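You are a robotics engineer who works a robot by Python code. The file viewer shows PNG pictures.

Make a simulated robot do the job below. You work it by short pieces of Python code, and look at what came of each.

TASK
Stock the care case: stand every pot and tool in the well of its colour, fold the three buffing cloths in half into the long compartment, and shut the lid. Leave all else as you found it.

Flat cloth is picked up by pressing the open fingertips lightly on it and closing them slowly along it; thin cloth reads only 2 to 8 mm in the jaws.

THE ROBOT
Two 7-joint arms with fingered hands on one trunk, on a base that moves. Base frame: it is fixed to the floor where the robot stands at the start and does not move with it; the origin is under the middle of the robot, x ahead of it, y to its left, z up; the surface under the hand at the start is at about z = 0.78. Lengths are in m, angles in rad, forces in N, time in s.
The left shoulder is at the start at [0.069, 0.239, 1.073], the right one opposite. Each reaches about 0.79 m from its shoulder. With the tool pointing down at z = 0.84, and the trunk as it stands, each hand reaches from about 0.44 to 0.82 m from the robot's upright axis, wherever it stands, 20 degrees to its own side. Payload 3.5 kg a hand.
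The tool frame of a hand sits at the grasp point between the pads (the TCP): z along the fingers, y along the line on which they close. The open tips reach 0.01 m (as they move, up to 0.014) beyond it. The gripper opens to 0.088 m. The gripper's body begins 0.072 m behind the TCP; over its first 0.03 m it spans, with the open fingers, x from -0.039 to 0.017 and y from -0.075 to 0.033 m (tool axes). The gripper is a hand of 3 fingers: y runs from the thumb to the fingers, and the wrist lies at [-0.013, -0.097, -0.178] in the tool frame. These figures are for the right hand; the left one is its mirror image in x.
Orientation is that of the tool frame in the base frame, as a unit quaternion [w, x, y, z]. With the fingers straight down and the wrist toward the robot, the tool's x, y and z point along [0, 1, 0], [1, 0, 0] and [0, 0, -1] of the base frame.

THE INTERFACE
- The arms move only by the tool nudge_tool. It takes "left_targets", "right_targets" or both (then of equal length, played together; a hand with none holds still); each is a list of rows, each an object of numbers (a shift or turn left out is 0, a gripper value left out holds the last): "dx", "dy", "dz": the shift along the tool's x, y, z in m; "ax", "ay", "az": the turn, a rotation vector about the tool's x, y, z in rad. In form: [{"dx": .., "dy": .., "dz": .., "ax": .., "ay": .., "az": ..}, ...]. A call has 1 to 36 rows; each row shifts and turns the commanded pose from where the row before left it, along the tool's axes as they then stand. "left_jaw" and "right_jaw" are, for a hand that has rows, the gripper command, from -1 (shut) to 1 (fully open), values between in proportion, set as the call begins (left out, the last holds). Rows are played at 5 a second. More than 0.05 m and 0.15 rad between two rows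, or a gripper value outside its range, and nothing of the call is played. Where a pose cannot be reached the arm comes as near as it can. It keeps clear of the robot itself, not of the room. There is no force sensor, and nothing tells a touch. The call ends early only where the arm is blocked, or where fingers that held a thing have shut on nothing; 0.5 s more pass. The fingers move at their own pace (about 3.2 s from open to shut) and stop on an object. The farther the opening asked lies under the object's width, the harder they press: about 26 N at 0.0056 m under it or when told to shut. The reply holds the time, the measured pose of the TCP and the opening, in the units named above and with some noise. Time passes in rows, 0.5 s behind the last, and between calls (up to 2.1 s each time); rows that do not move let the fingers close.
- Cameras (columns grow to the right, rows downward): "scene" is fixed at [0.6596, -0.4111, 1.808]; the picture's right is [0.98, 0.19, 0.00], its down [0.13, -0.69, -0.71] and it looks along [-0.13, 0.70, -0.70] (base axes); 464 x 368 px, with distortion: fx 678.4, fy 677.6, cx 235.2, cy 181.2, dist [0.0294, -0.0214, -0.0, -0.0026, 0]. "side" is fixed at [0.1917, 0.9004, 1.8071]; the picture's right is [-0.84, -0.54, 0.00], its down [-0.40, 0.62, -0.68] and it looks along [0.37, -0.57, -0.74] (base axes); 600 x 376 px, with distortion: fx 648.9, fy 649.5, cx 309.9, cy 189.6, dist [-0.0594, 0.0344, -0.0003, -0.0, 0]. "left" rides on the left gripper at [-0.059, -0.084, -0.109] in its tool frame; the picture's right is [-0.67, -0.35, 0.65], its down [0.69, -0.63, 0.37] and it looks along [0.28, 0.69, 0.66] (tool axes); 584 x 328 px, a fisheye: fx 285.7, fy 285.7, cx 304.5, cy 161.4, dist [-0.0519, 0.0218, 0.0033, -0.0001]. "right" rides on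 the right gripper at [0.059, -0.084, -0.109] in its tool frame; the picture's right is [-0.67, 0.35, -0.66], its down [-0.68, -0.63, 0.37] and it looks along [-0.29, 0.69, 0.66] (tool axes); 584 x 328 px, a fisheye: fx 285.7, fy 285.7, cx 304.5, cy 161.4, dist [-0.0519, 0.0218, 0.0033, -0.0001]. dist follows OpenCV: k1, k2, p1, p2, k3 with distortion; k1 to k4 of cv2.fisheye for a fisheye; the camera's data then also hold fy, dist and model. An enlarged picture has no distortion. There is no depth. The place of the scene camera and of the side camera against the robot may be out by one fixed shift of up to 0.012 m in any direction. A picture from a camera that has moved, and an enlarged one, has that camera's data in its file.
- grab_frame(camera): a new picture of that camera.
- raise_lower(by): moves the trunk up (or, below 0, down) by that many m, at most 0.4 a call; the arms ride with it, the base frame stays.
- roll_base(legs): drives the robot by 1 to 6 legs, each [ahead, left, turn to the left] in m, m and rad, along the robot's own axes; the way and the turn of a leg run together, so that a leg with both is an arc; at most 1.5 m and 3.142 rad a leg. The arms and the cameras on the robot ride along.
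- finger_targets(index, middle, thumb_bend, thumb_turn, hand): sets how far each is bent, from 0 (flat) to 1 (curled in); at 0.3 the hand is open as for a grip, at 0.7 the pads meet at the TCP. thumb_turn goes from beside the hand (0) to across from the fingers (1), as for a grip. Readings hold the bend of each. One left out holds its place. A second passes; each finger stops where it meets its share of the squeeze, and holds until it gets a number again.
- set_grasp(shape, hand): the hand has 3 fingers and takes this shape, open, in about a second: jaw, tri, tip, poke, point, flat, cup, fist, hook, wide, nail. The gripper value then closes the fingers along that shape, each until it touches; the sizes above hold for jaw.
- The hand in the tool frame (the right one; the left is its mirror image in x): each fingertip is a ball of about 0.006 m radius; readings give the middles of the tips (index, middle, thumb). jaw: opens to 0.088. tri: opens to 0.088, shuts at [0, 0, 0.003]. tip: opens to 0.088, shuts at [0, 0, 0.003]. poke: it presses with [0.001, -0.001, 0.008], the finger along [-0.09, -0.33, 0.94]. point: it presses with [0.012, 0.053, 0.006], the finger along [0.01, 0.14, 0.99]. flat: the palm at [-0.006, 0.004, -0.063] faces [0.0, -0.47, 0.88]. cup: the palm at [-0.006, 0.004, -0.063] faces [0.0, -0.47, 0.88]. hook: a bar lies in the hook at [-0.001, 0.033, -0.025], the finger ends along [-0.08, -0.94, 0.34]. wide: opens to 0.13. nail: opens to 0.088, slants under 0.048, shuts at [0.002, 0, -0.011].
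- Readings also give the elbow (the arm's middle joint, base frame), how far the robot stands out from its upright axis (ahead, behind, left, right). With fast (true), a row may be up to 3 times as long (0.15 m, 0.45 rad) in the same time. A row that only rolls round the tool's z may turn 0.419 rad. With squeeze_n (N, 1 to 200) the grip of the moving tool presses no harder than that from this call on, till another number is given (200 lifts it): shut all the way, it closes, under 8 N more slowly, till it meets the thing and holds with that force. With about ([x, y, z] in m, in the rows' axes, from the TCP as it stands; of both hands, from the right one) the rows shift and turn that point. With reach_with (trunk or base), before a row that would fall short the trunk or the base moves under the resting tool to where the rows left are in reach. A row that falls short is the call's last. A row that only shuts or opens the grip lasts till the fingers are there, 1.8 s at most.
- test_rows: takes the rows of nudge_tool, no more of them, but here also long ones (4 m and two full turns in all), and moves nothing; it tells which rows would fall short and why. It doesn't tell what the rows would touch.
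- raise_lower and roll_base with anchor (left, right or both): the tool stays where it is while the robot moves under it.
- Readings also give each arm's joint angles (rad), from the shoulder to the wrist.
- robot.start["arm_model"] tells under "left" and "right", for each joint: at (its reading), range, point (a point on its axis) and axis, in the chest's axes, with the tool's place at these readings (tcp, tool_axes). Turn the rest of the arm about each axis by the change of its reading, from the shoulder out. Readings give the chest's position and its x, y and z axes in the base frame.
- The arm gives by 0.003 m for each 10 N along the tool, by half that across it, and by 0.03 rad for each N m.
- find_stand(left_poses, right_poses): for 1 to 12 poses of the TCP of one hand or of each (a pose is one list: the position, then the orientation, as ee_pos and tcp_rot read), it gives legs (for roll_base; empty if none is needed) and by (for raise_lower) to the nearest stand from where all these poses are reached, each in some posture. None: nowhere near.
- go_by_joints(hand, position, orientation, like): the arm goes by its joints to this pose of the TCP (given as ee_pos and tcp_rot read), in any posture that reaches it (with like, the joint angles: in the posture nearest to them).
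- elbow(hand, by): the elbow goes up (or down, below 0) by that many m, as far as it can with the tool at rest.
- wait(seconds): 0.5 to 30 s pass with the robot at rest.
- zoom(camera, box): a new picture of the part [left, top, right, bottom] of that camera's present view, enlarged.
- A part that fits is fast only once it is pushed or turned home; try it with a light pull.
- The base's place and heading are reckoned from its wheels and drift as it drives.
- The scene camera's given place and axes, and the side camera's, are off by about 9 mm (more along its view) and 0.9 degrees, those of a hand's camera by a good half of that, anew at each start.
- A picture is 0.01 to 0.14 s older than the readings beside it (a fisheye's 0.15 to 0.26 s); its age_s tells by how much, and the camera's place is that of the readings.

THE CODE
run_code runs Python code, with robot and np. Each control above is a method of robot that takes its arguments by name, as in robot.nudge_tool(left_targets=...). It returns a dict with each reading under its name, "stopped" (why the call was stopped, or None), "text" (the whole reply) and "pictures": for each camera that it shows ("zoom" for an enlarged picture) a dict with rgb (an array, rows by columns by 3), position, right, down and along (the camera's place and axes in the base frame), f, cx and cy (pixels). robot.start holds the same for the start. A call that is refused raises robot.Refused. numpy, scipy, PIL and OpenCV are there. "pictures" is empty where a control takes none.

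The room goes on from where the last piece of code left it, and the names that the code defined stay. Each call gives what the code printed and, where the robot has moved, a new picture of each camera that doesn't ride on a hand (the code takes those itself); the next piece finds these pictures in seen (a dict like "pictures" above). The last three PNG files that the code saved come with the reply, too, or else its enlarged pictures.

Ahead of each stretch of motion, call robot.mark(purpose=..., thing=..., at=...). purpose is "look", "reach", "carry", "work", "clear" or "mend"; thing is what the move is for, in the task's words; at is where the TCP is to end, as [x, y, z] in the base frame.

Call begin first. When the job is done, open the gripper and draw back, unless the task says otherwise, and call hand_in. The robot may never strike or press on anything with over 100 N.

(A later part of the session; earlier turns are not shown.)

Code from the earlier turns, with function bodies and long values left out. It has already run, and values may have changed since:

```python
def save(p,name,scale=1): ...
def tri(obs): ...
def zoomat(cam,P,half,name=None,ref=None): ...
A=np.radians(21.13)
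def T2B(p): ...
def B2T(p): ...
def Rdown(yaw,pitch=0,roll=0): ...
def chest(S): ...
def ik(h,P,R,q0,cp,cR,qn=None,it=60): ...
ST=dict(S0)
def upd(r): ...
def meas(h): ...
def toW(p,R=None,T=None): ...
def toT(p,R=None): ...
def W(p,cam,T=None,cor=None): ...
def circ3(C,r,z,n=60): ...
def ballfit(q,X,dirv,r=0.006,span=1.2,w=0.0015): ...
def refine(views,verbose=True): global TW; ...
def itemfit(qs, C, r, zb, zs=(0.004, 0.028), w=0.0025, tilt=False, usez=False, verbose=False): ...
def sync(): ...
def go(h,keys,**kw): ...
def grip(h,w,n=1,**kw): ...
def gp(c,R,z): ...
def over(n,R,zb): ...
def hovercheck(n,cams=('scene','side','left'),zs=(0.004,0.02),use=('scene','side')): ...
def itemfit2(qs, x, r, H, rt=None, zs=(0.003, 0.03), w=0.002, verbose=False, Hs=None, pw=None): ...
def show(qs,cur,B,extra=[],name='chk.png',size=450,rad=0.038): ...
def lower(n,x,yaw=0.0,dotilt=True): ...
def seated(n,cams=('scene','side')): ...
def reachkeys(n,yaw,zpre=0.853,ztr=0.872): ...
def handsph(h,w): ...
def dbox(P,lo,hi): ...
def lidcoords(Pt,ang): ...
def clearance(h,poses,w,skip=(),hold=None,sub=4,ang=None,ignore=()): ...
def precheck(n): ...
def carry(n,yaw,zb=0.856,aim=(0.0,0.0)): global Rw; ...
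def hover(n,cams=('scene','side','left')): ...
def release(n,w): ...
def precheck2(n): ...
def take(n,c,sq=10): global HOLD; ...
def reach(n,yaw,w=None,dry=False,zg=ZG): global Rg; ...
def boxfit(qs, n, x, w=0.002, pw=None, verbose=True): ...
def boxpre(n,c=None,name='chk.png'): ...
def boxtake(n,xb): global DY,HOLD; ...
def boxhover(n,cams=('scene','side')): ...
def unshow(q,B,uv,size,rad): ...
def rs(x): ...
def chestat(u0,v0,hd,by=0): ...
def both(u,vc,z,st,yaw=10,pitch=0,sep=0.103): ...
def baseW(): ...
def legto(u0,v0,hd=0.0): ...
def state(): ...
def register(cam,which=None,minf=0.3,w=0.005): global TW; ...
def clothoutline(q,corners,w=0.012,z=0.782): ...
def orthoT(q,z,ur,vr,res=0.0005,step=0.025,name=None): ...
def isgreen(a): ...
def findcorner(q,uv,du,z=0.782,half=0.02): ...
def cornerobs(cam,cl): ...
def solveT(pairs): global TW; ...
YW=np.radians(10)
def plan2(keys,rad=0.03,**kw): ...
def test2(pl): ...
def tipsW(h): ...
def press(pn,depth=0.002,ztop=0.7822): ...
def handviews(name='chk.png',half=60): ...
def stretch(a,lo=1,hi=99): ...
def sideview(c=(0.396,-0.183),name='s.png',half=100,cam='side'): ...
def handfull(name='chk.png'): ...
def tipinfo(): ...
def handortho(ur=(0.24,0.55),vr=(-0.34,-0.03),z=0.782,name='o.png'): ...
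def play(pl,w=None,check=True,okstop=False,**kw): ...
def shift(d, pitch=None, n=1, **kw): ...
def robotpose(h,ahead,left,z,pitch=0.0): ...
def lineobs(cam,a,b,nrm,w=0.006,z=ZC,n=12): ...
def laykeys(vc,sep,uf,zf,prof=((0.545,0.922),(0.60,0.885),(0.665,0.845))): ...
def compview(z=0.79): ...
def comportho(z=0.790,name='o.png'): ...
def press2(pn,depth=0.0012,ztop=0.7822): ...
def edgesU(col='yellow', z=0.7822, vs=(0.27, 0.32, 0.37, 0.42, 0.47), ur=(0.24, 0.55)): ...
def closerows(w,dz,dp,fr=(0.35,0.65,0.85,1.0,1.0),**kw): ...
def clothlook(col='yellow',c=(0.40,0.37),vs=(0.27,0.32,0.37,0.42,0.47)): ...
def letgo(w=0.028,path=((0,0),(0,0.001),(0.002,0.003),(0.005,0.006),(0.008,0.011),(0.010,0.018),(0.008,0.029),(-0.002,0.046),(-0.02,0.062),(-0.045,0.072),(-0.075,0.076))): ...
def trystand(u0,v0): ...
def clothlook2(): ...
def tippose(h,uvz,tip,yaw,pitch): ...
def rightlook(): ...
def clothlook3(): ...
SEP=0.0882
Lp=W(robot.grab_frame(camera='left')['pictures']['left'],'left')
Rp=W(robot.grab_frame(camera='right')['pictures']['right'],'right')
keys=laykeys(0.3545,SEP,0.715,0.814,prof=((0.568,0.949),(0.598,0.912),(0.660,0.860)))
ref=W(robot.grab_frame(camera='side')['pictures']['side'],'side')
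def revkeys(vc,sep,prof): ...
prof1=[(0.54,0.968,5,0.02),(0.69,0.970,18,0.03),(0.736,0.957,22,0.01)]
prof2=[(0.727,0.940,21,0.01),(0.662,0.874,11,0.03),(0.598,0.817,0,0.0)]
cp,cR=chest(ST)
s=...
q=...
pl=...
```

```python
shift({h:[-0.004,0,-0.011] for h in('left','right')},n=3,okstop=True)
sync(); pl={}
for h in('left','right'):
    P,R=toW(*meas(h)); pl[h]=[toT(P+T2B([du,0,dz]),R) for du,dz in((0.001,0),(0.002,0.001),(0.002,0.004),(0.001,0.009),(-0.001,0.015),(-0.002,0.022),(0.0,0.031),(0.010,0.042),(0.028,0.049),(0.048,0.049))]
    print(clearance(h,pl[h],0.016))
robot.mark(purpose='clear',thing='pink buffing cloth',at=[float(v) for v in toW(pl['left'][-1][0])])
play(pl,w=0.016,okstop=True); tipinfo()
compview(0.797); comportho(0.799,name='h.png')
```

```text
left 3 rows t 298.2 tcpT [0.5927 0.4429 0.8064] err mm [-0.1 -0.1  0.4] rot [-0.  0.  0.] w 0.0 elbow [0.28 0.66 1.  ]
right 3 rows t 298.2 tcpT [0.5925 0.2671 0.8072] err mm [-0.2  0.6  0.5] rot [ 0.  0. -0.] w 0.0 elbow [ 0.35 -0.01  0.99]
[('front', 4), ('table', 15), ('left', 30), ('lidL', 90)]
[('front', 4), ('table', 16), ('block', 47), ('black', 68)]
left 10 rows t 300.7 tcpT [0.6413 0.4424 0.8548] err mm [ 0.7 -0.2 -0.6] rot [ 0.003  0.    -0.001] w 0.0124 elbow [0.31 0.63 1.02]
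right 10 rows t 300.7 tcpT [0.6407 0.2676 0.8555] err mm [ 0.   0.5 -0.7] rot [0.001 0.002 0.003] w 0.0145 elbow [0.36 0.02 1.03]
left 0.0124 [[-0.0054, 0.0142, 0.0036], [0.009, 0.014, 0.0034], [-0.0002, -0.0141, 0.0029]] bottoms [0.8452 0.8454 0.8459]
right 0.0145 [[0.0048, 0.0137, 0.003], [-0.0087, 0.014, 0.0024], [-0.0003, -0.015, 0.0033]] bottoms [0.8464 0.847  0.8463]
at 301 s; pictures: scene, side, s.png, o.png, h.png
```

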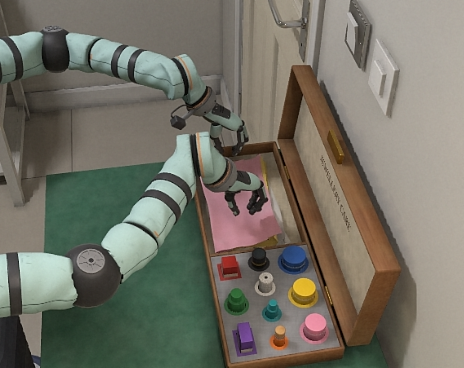

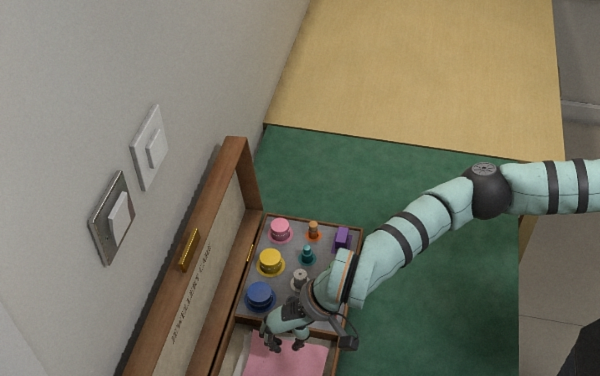

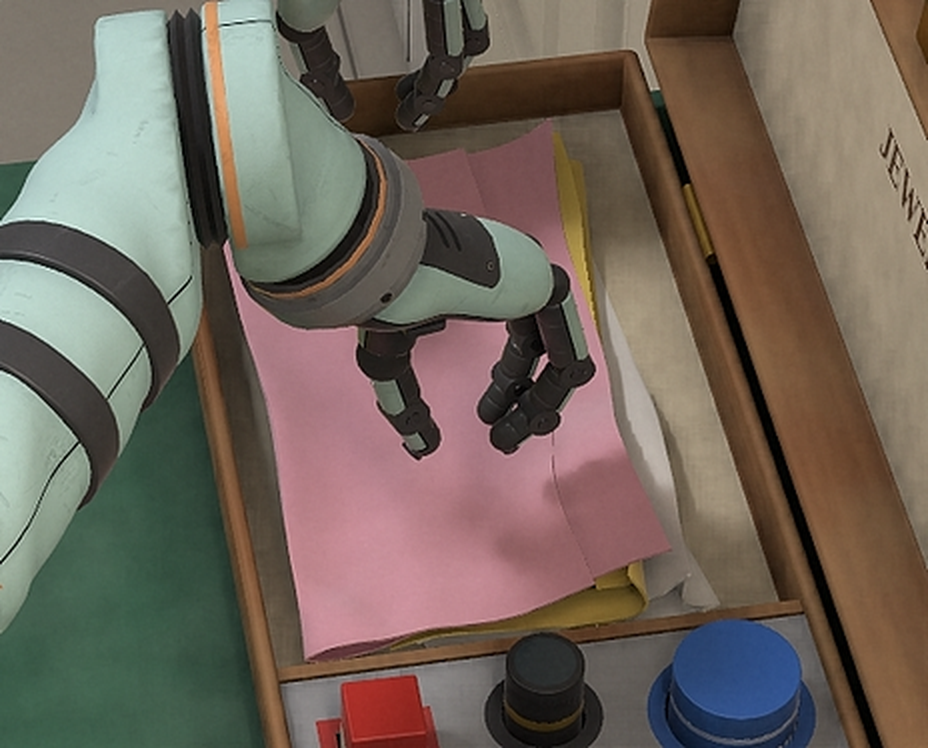

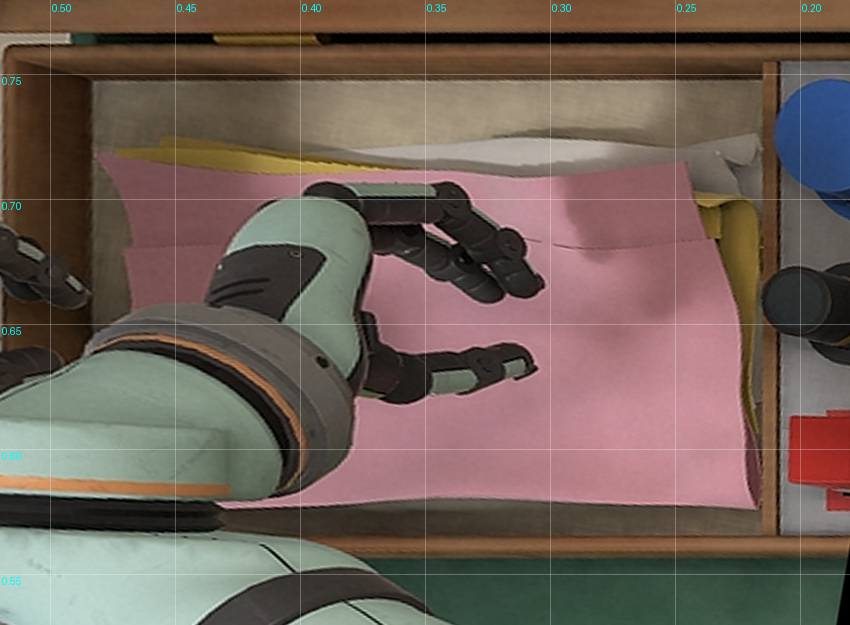

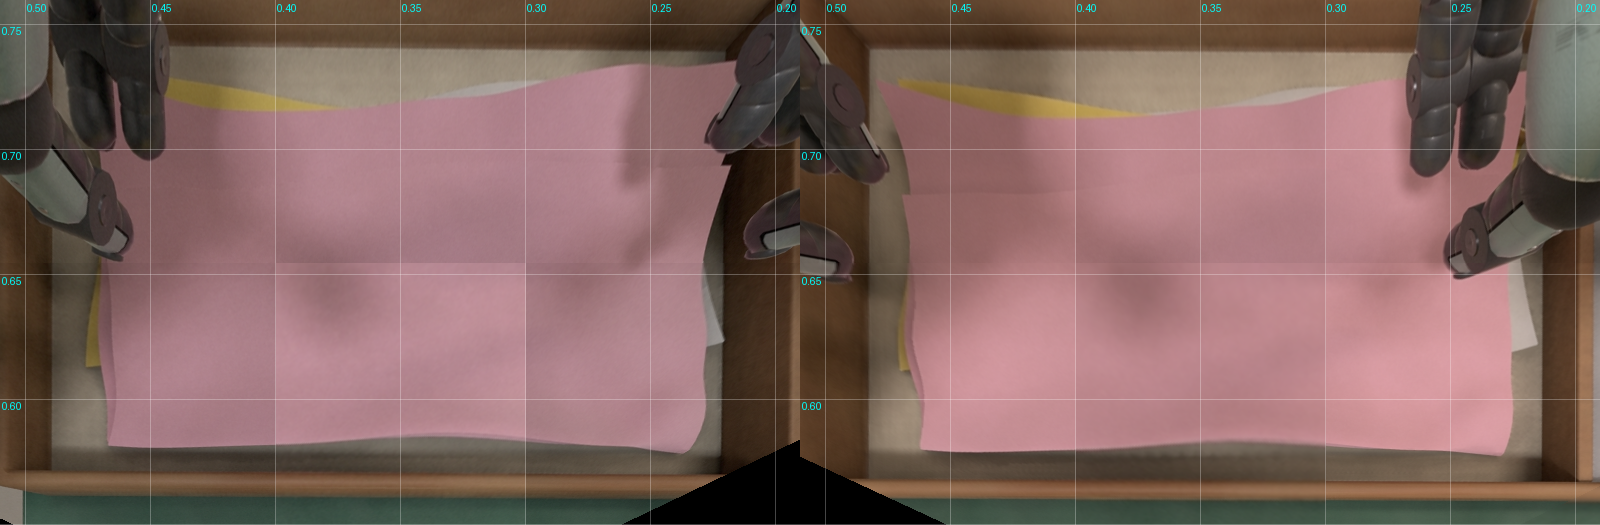

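```python
robot.mark(purpose='work',thing='pink buffing cloth (even its edges)',at=[float(x) for x in T2B([0.679,0.44,0.806])])
keys={h:[(T2B([0.674,v,0.848]),Rdown(A-s*YW,0.02),0.012),(T2B([0.6785,v,0.830]),Rdown(A-s*YW,0.02),0.005),(T2B([0.6785,v,0.8075]),Rdown(A-s*YW,0.02),0.0)] for h,s,v in(('left',1,0.443),('right',-1,0.265))}
pl=plan2(keys,v=0.009,v0=0.006,acc=0.003,v1=0.002)
for h in pl: print(h,len(pl[h]),clearance(h,pl[h],0.05))
play(pl,w=0.05,okstop=True,squeeze_n=25); tipinfo(); print(tipsW('left'),tipsW('right'))
compview(0.797); handviews()
```

```text
left 10 [('table', 16), ('back', 27), ('left', 33), ('lidrear', 34)]
right 10 [('table', 16), ('back', 27), ('lidrear', 34), ('block', 48)]
left 10 rows t 303.6 tcpT [0.6784 0.4435 0.8079] err mm [-0.2  0.4  0.4] rot [ 0.002  0.002 -0.002] w 0.0524 elbow [0.32 0.6  1.  ]
right 10 rows t 303.6 tcpT [0.6785 0.2644 0.8083] err mm [ 0.2 -0.6  0.8] rot [ 0.001 -0.003  0.005] w 0.0483 elbow [0.35 0.06 1.01]
left 0.0524 [[-0.0052, 0.0304, 0.0044], [0.0091, 0.031, 0.0024], [-0.0003, -0.0314, 0.0033]] bottoms [0.7981 0.8001 0.798 ]
right 0.0483 [[0.0049, 0.0307, 0.003], [-0.0094, 0.0307, 0.0023], [0.0004, -0.0317, 0.0033]] bottoms [0.8    0.8007 0.7983]
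[[0.7075 0.433  0.8041]
 [0.7106 0.447  0.8061]
 [0.6475 0.4487 0.804 ]] [[0.7079 0.2747 0.806 ]
 [0.7104 0.2606 0.8067]
 [0.6473 0.2591 0.8043]]
at 304 s; pictures: scene, side, s.png, o.png, chk.png
```

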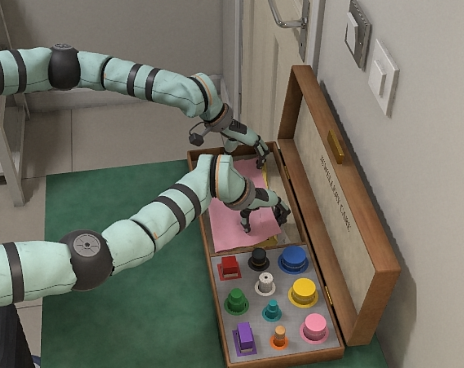

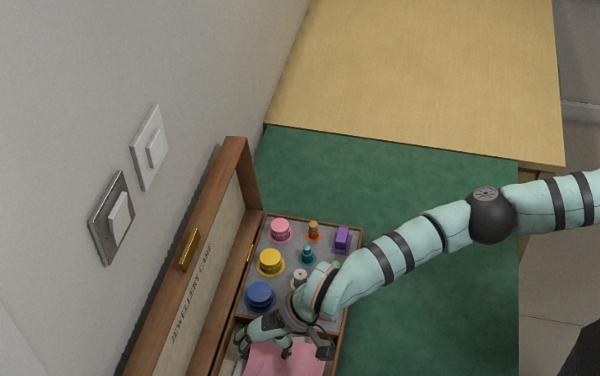

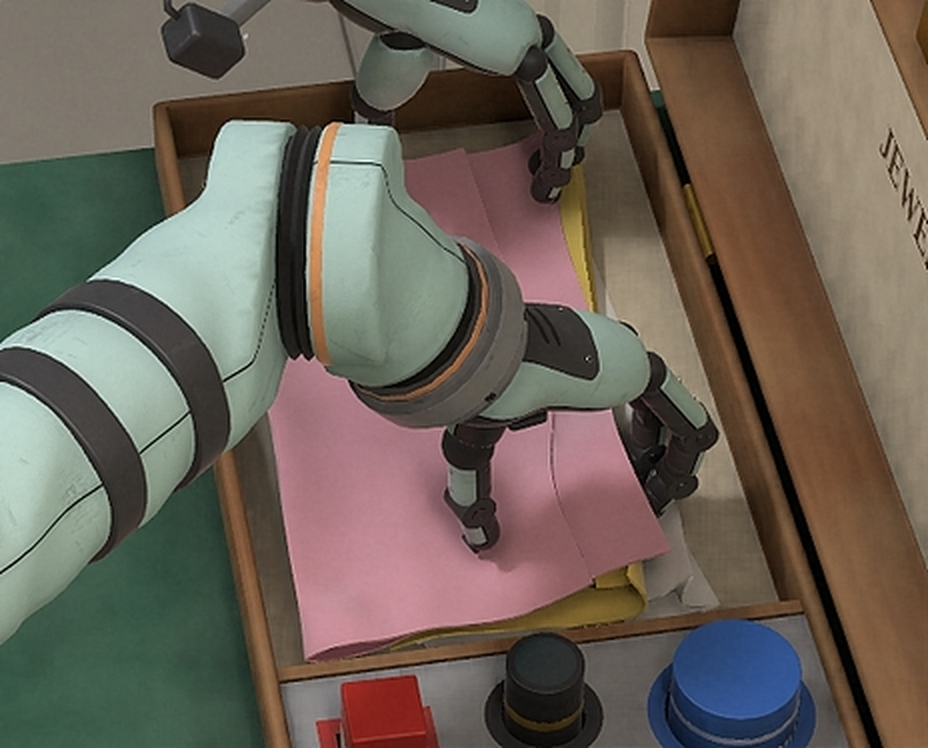

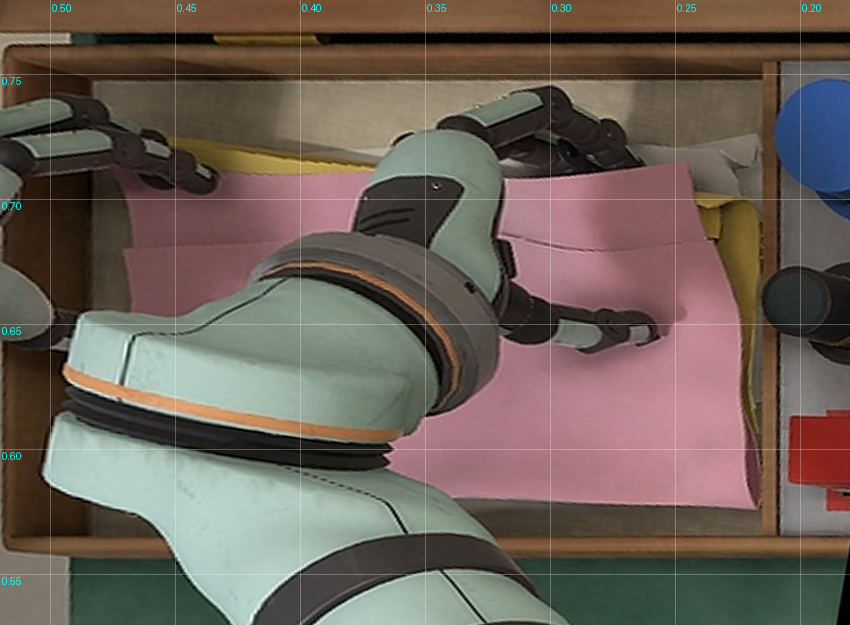

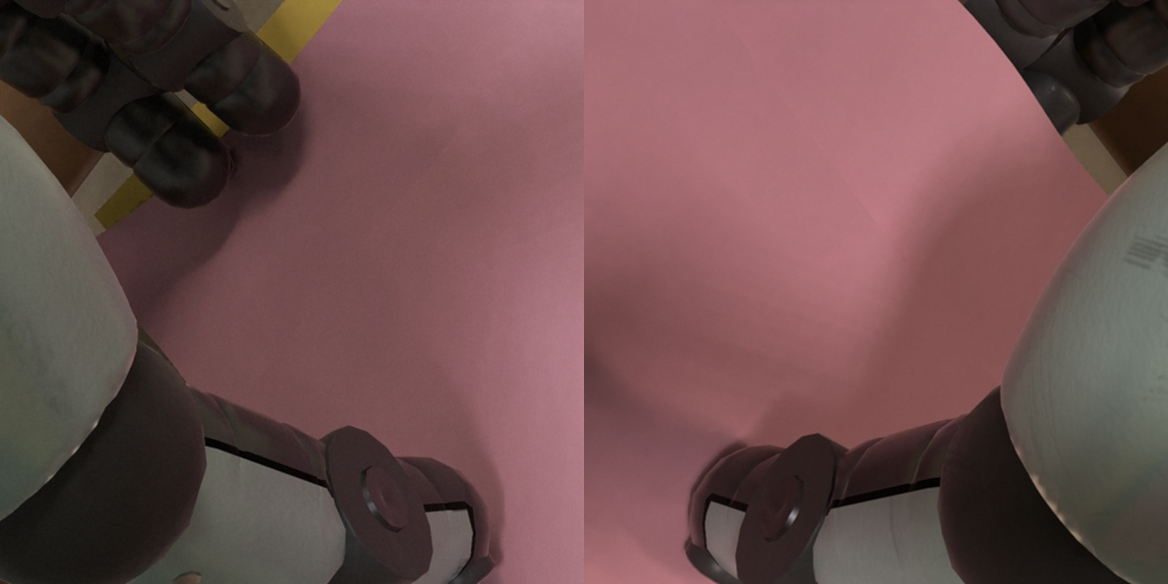

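```python
z0={h:toW(meas(h)[0])[2] for h in('left','right')}
shift({h:[0,0,-0.003] for h in('left','right')},n=2,okstop=True); tipinfo()
print(robot.test_rows(left_targets=[{'dx':0}],right_targets=[{'dx':0}])['text']); print(tipsW('left'),tipsW('right'))
```

```text
left 2 rows t 304.5 tcpT [0.6784 0.4427 0.8048] err mm [ 0.3 -0.7 -0.1] rot [ 0.  0. -0.] w 0.0389 elbow [0.32 0.6  0.99]
right 2 rows t 304.5 tcpT [0.6781 0.2644 0.8055] err mm [-0.4 -0.2  0.2] rot [0.002 0.003 0.   ] w 0.0483 elbow [0.35 0.06 1.01]
left 0.0389 [[-0.0052, 0.0247, 0.0035], [0.0091, 0.0254, 0.0022], [-0.0009, -0.0221, 0.0015]] bottoms [0.7958 0.7971 0.7969]
right 0.0483 [[0.0049, 0.0307, 0.003], [-0.0094, 0.0307, 0.0023], [0.0004, -0.0317, 0.0033]] bottoms [0.7972 0.7978 0.7955]
every row is in reach
left fingertips at the last pose, as now bent (base frame): [[0.489, 0.659, 0.803], [0.487, 0.672, 0.803], [0.449, 0.654, 0.804]]
right fingertips at the last pose, as now bent (base frame): [[0.556, 0.514, 0.803], [0.564, 0.502, 0.803], [0.506, 0.477, 0.801]]
[[0.7019 0.4332 0.8018]
 [0.7051 0.4472 0.8031]
 [0.6566 0.4457 0.8029]] [[0.7075 0.2747 0.8032]
 [0.71   0.2606 0.8038]
 [0.6469 0.2591 0.8015]]
at 305 s; pictures: scene, side
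```

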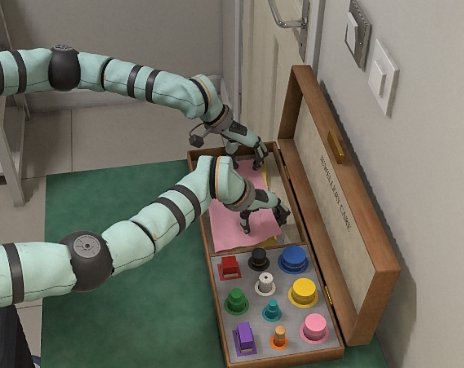

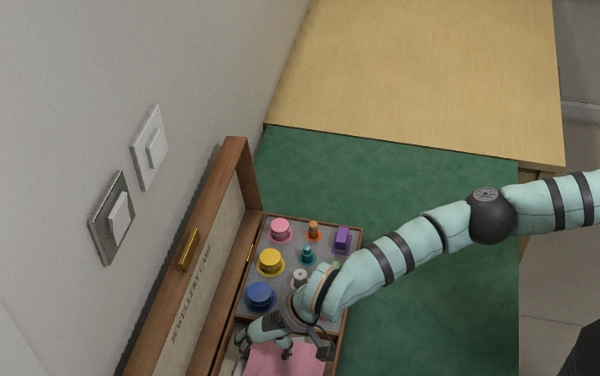

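```python
print(robot.test_rows(left_targets=[{'dx':0}],right_targets=[{'dx':0}])['text'])
compview(0.797); comportho(0.799,name='h.png')
```

```text
every row is in reach
left fingertips at the last pose, as now bent (base frame): [[0.489, 0.659, 0.803], [0.487, 0.672, 0.803], [0.449, 0.654, 0.804]]
right fingertips at the last pose, as now bent (base frame): [[0.556, 0.514, 0.803], [0.564, 0.502, 0.803], [0.506, 0.477, 0.801]]
at 305 s; pictures: scene, side, s.png, o.png, h.png
```

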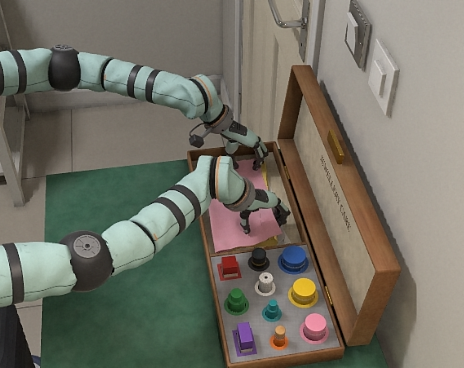

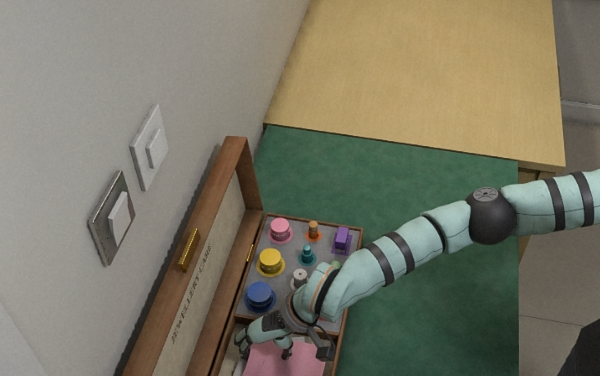

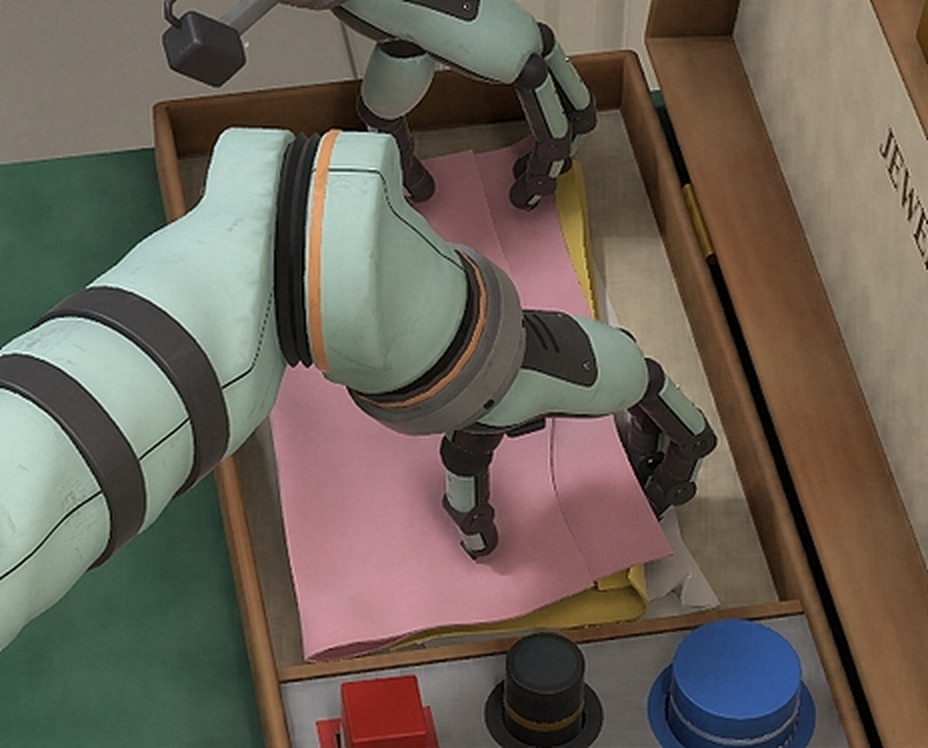

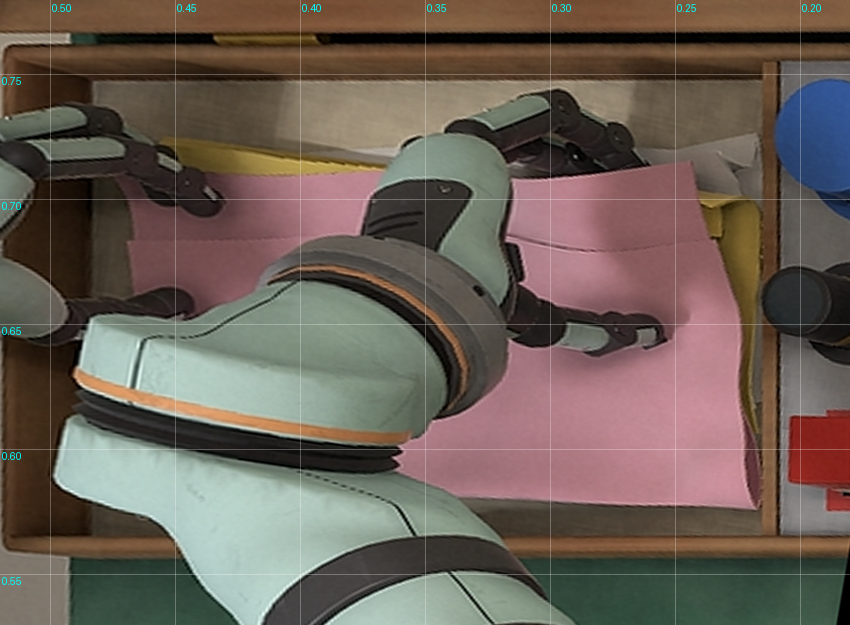

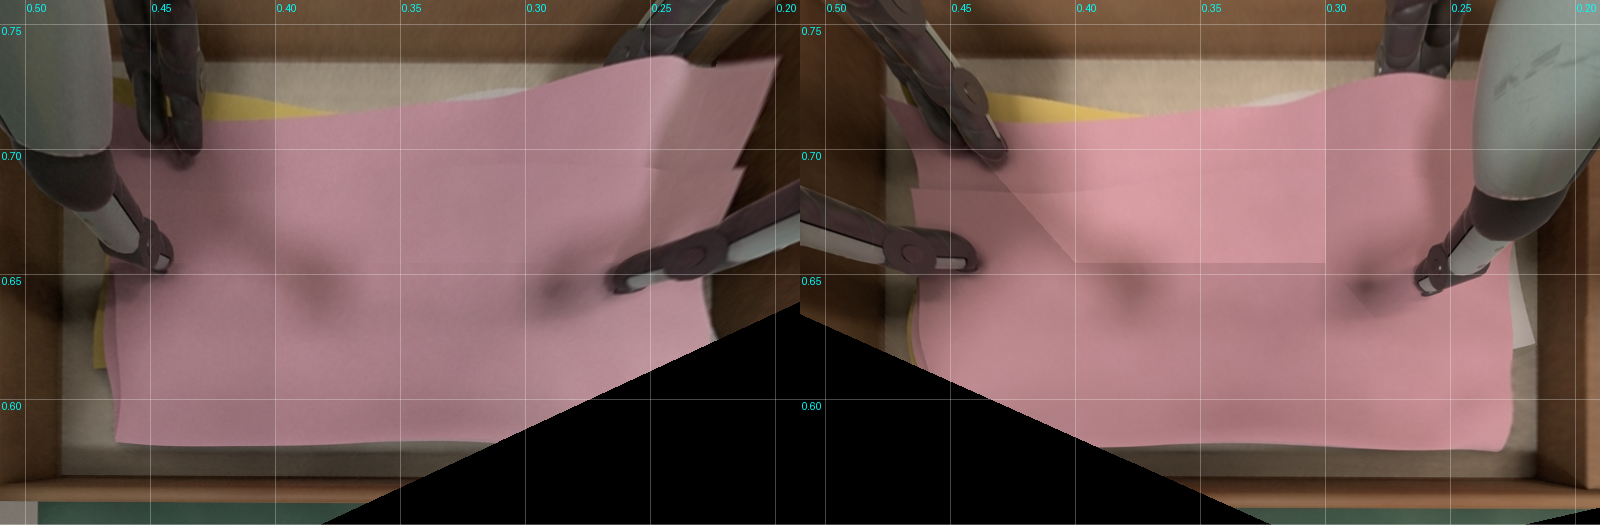

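```python
shift({h:[0,0,-0.002] for h in('left','right')},{'left':0.015},n=1,okstop=True); tipinfo()
print(robot.test_rows(left_targets=[{'dx':0}],right_targets=[{'dx':0}])['text']); print(tipsW('left'),tipsW('right'))
```

```text
left 1 rows t 305.4 tcpT [0.6781 0.4428 0.8036] err mm [-0.4  0.   0.8] rot [ 0.002 -0.002  0.   ] w 0.0402 elbow [0.32 0.6  0.99]
right 1 rows t 305.4 tcpT [0.6782 0.2642 0.8035] err mm [ 0.2 -0.1  0. ] rot [0. 0. 0.] w 0.0483 elbow [0.35 0.06 1.01]
left 0.0402 [[-0.0046, 0.0276, 0.0033], [0.0088, 0.0274, 0.0036], [0.0, -0.0265, 0.0029]] bottoms [0.7953 0.795  0.7938]
right 0.0483 [[0.0049, 0.0307, 0.003], [-0.0094, 0.0307, 0.0023], [0.0004, -0.0317, 0.0033]] bottoms [0.7952 0.7958 0.7935]
every row is in reach
left fingertips at the last pose, as now bent (base frame): [[0.498, 0.66, 0.801], [0.495, 0.674, 0.801], [0.43, 0.652, 0.8]]
right fingertips at the last pose, as now bent (base frame): [[0.557, 0.514, 0.801], [0.564, 0.502, 0.801], [0.507, 0.477, 0.799]]
[[0.7045 0.4335 0.8013]
 [0.7067 0.4467 0.801 ]
 [0.6521 0.4475 0.7998]] [[0.7076 0.2745 0.8012]
 [0.7101 0.2604 0.8018]
 [0.647  0.259  0.7995]]
at 306 s; pictures: scene, side
```

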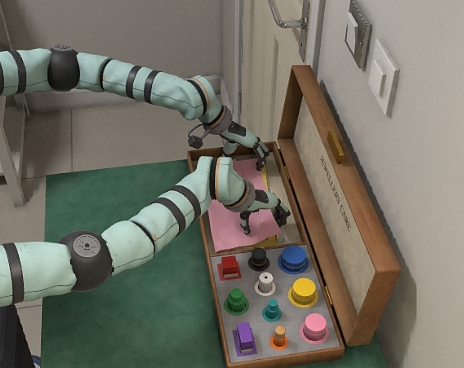

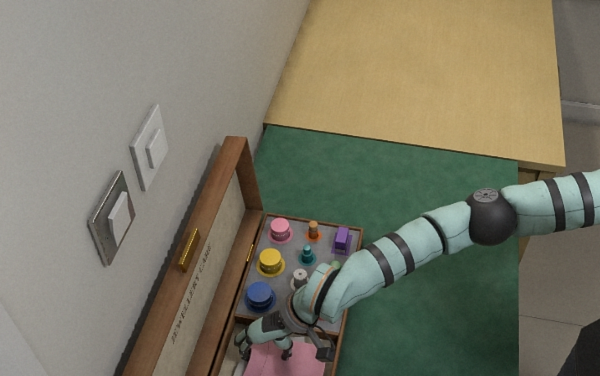

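```python
print(robot.test_rows(left_targets=[{'dx':0}],right_targets=[{'dx':0}])['text'])
compview(0.797); comportho(0.797,name='h.png')
```

```text
every row is in reach
left fingertips at the last pose, as now bent (base frame): [[0.498, 0.66, 0.801], [0.495, 0.674, 0.801], [0.43, 0.652, 0.8]]
right fingertips at the last pose, as now bent (base frame): [[0.557, 0.514, 0.801], [0.564, 0.502, 0.801], [0.507, 0.477, 0.799]]
at 306 s; pictures: scene, side, s.png, o.png, h.png
```

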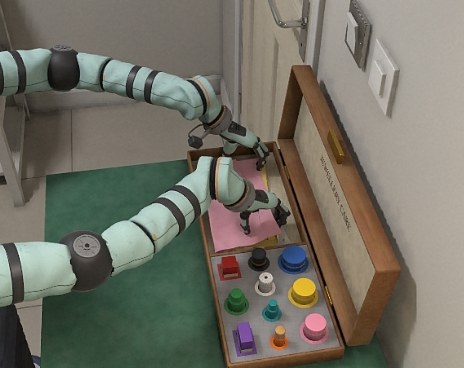

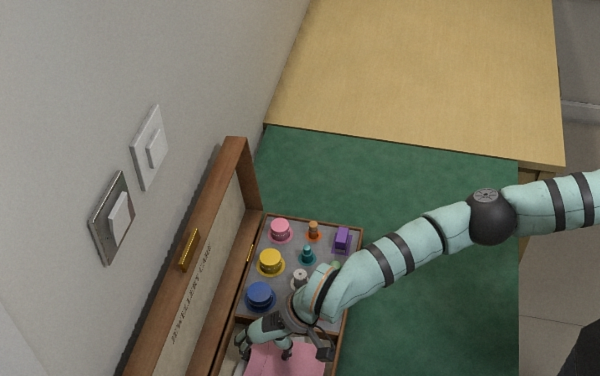

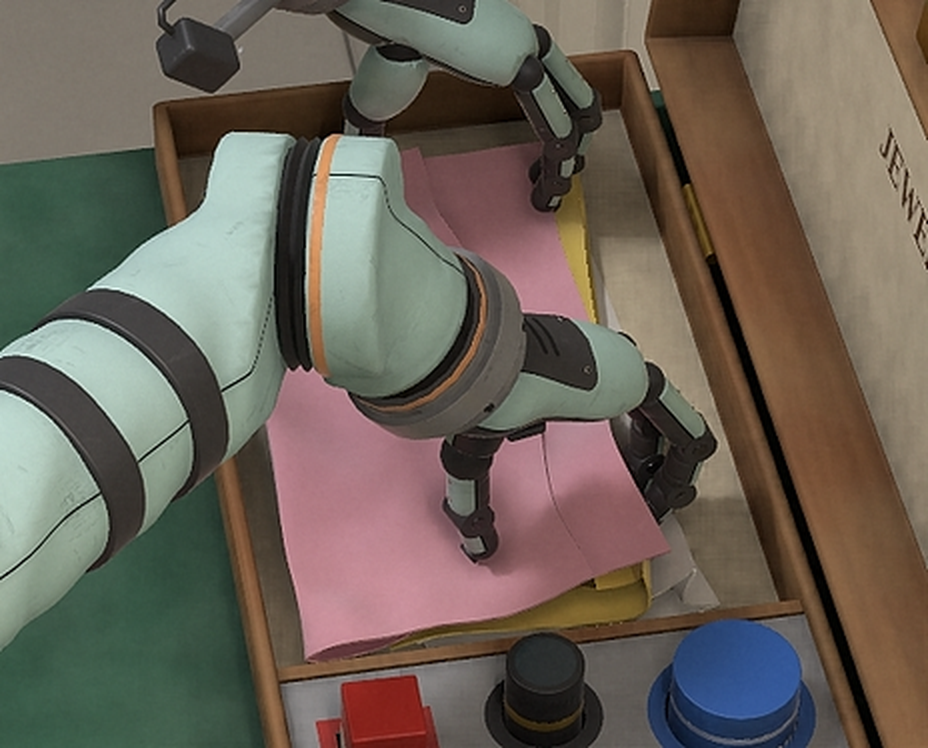

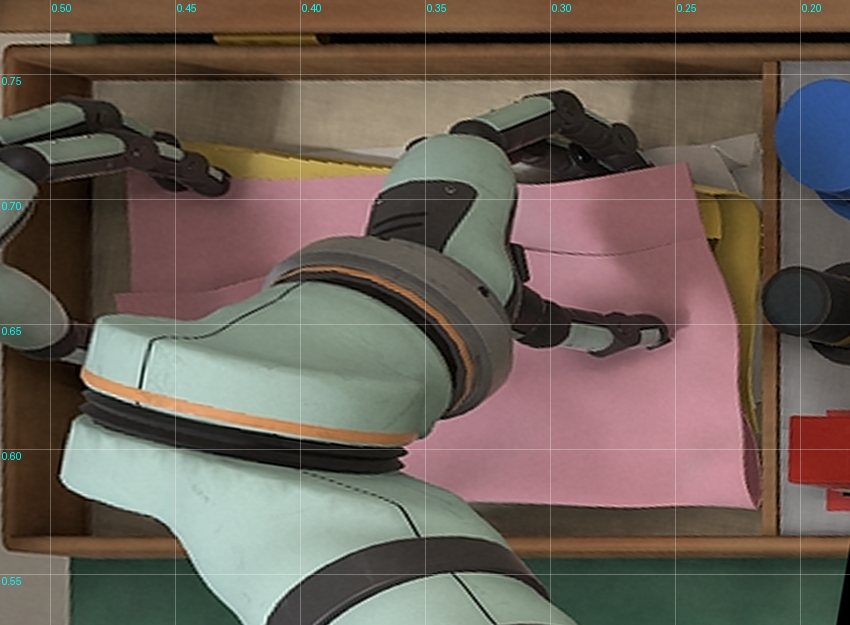

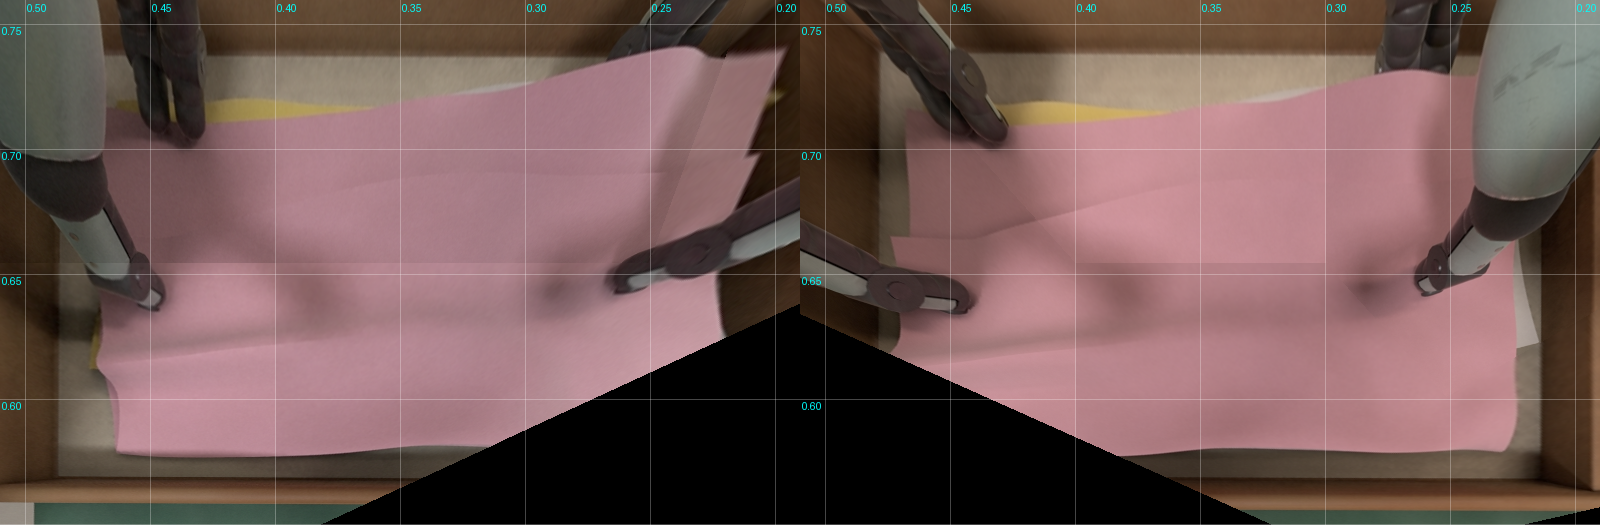

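```python
r=upd(robot.finger_targets(thumb_bend=0.73,hand='left')); tipinfo(); print(tipsW('left'),ST['left_bend'])
```

```text
left 0.0199 [[-0.0046, 0.0309, 0.003], [0.0093, 0.0307, 0.0033], [-0.0035, -0.0043, 0.0024]] bottoms [0.7949 0.7947 0.7943]
right 0.0484 [[0.0049, 0.0307, 0.003], [-0.0094, 0.0307, 0.0023], [0.0004, -0.0317, 0.0033]] bottoms [0.7952 0.7958 0.7935]
[[0.7076 0.4329 0.8009]
 [0.7098 0.4467 0.8007]
 [0.6731 0.4402 0.8003]] [0.47, 0.47, 0.74, 1.0]
at 307 s; pictures: scene, side
```

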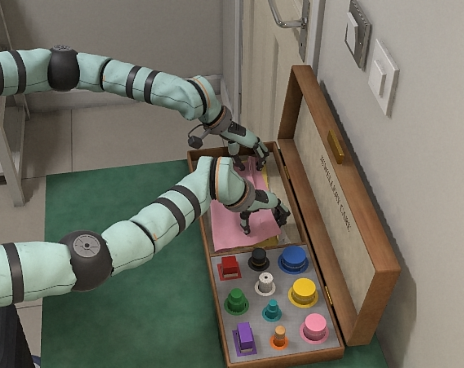

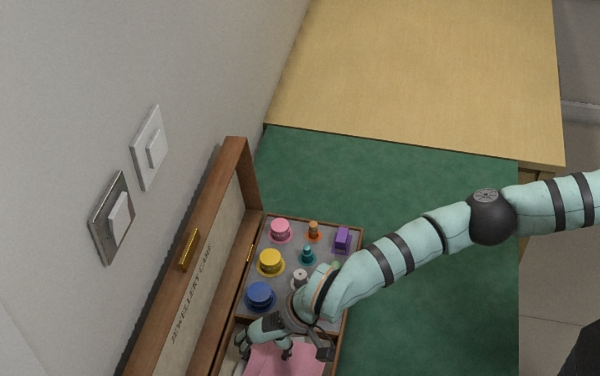

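```python
print(robot.test_rows(left_targets=[{'dx':0}],right_targets=[{'dx':0}])['text'])
compview(0.797); comportho(0.797,name='h.png')
```

```text
every row is in reach
left fingertips at the last pose, as now bent (base frame): [[0.498, 0.66, 0.801], [0.495, 0.674, 0.801], [0.463, 0.654, 0.801]]
right fingertips at the last pose, as now bent (base frame): [[0.557, 0.514, 0.801], [0.564, 0.502, 0.801], [0.507, 0.477, 0.799]]
at 307 s; pictures: scene, side, s.png, o.png, h.png
```

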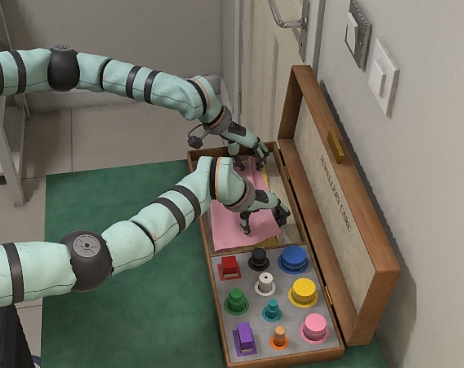

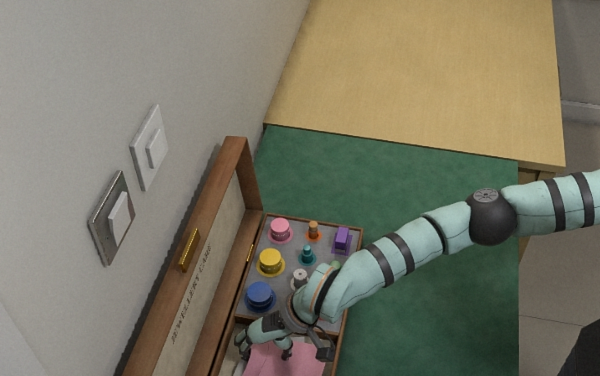

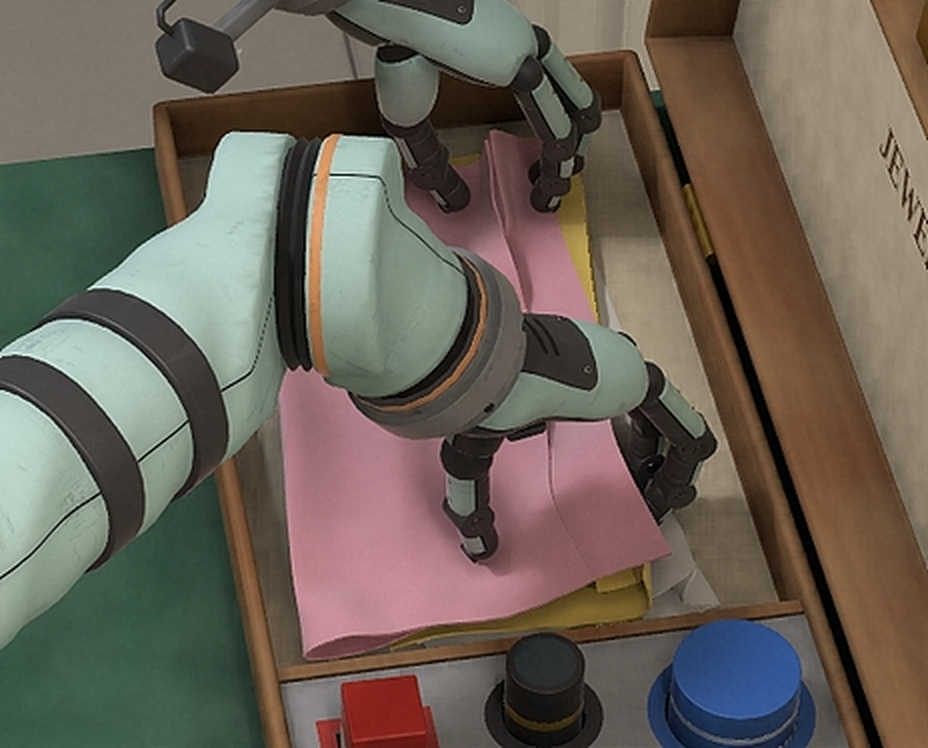

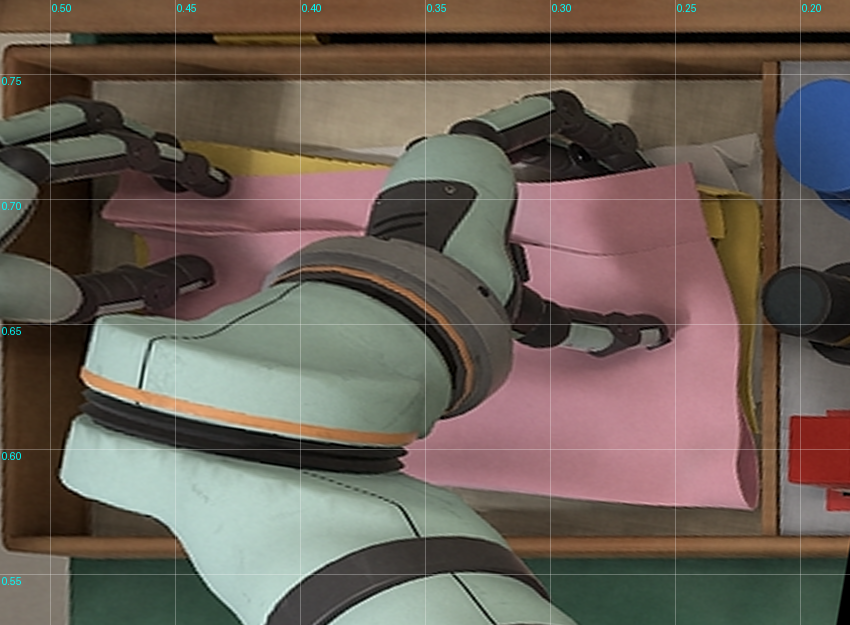

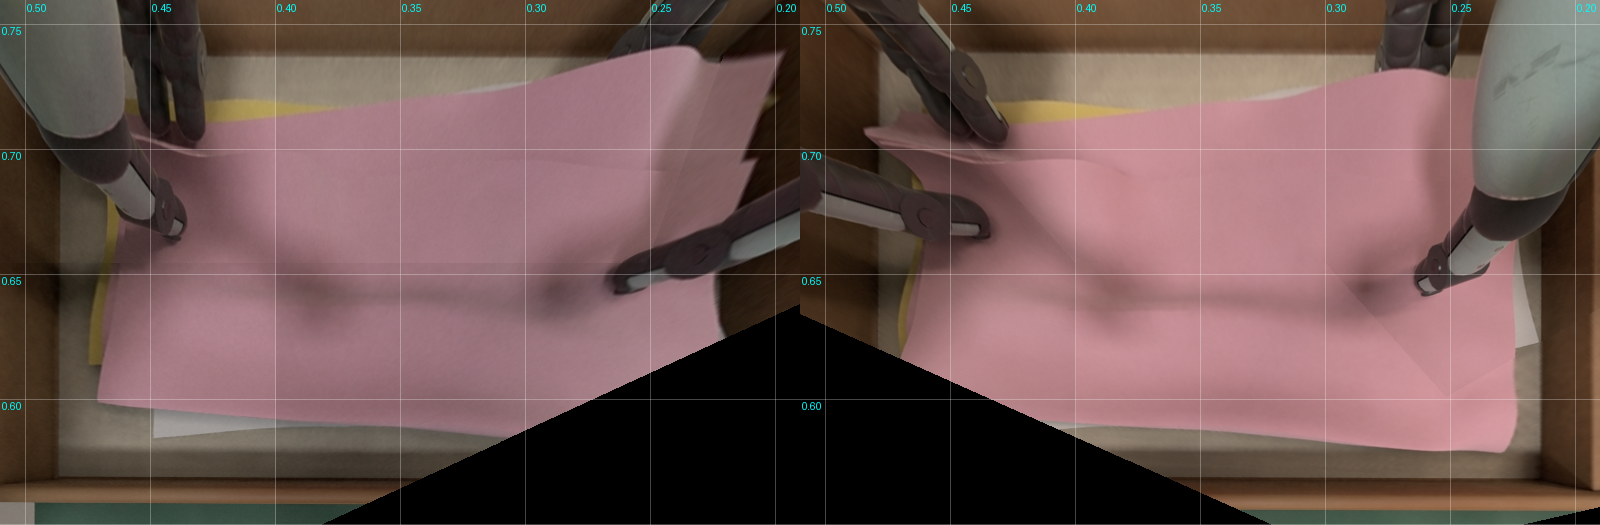

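```python
sync(); P,R=toW(*meas('right'))
d=[(0.002,0.005),(0.004,0.015),(0.002,0.025),(-0.005,0.029),(-0.010,0.025),(-0.010,0.018),(-0.008,0.011),(-0.006,0.005),(-0.005,0.001),(-0.005,0.0)]
play({'right':[toT(P+T2B([a,-0.006*min(1,i/4),b]),R) for i,(a,b) in enumerate(d)]},okstop=True); tipinfo(); print(tipsW('right'))
```

```text
right 10 rows t 309.1 tcpT [0.6724 0.2584 0.8039] err mm [-0.9 -0.4  0.4] rot [0. 0. 0.] w 0.0484 elbow [0.35 0.04 1.01]
left 0.0193 [[-0.0046, 0.0309, 0.003], [0.0093, 0.0307, 0.0033], [-0.0034, -0.0032, 0.0023]] bottoms [0.795  0.7948 0.7945]
right 0.0484 [[0.0049, 0.0307, 0.003], [-0.0094, 0.0307, 0.0023], [0.0004, -0.0317, 0.0033]] bottoms [0.7956 0.7962 0.7939]
[[0.7018 0.2688 0.8016]
 [0.7043 0.2547 0.8022]
 [0.6412 0.2532 0.7999]]
at 309 s; pictures: scene, side
```

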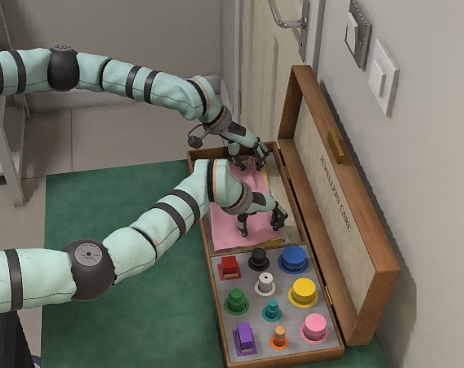

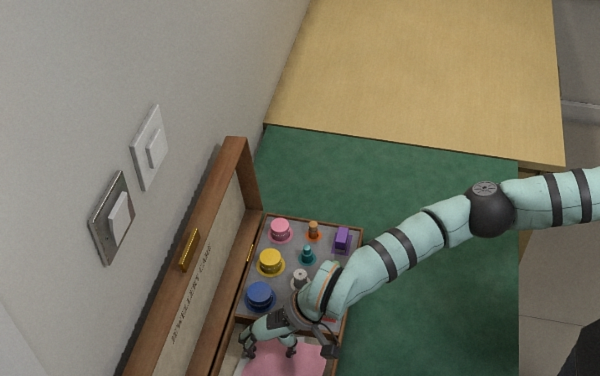

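```python
print(robot.test_rows(left_targets=[{'dx':0}],right_targets=[{'dx':0}])['text'])
compview(0.797); comportho(0.797,name='h.png')
```

```text
every row is in reach
left fingertips at the last pose, as now bent (base frame): [[0.498, 0.66, 0.801], [0.495, 0.674, 0.801], [0.464, 0.654, 0.801]]
right fingertips at the last pose, as now bent (base frame): [[0.554, 0.506, 0.801], [0.561, 0.494, 0.801], [0.504, 0.469, 0.799]]
at 309 s; pictures: scene, side, s.png, o.png, h.png
```

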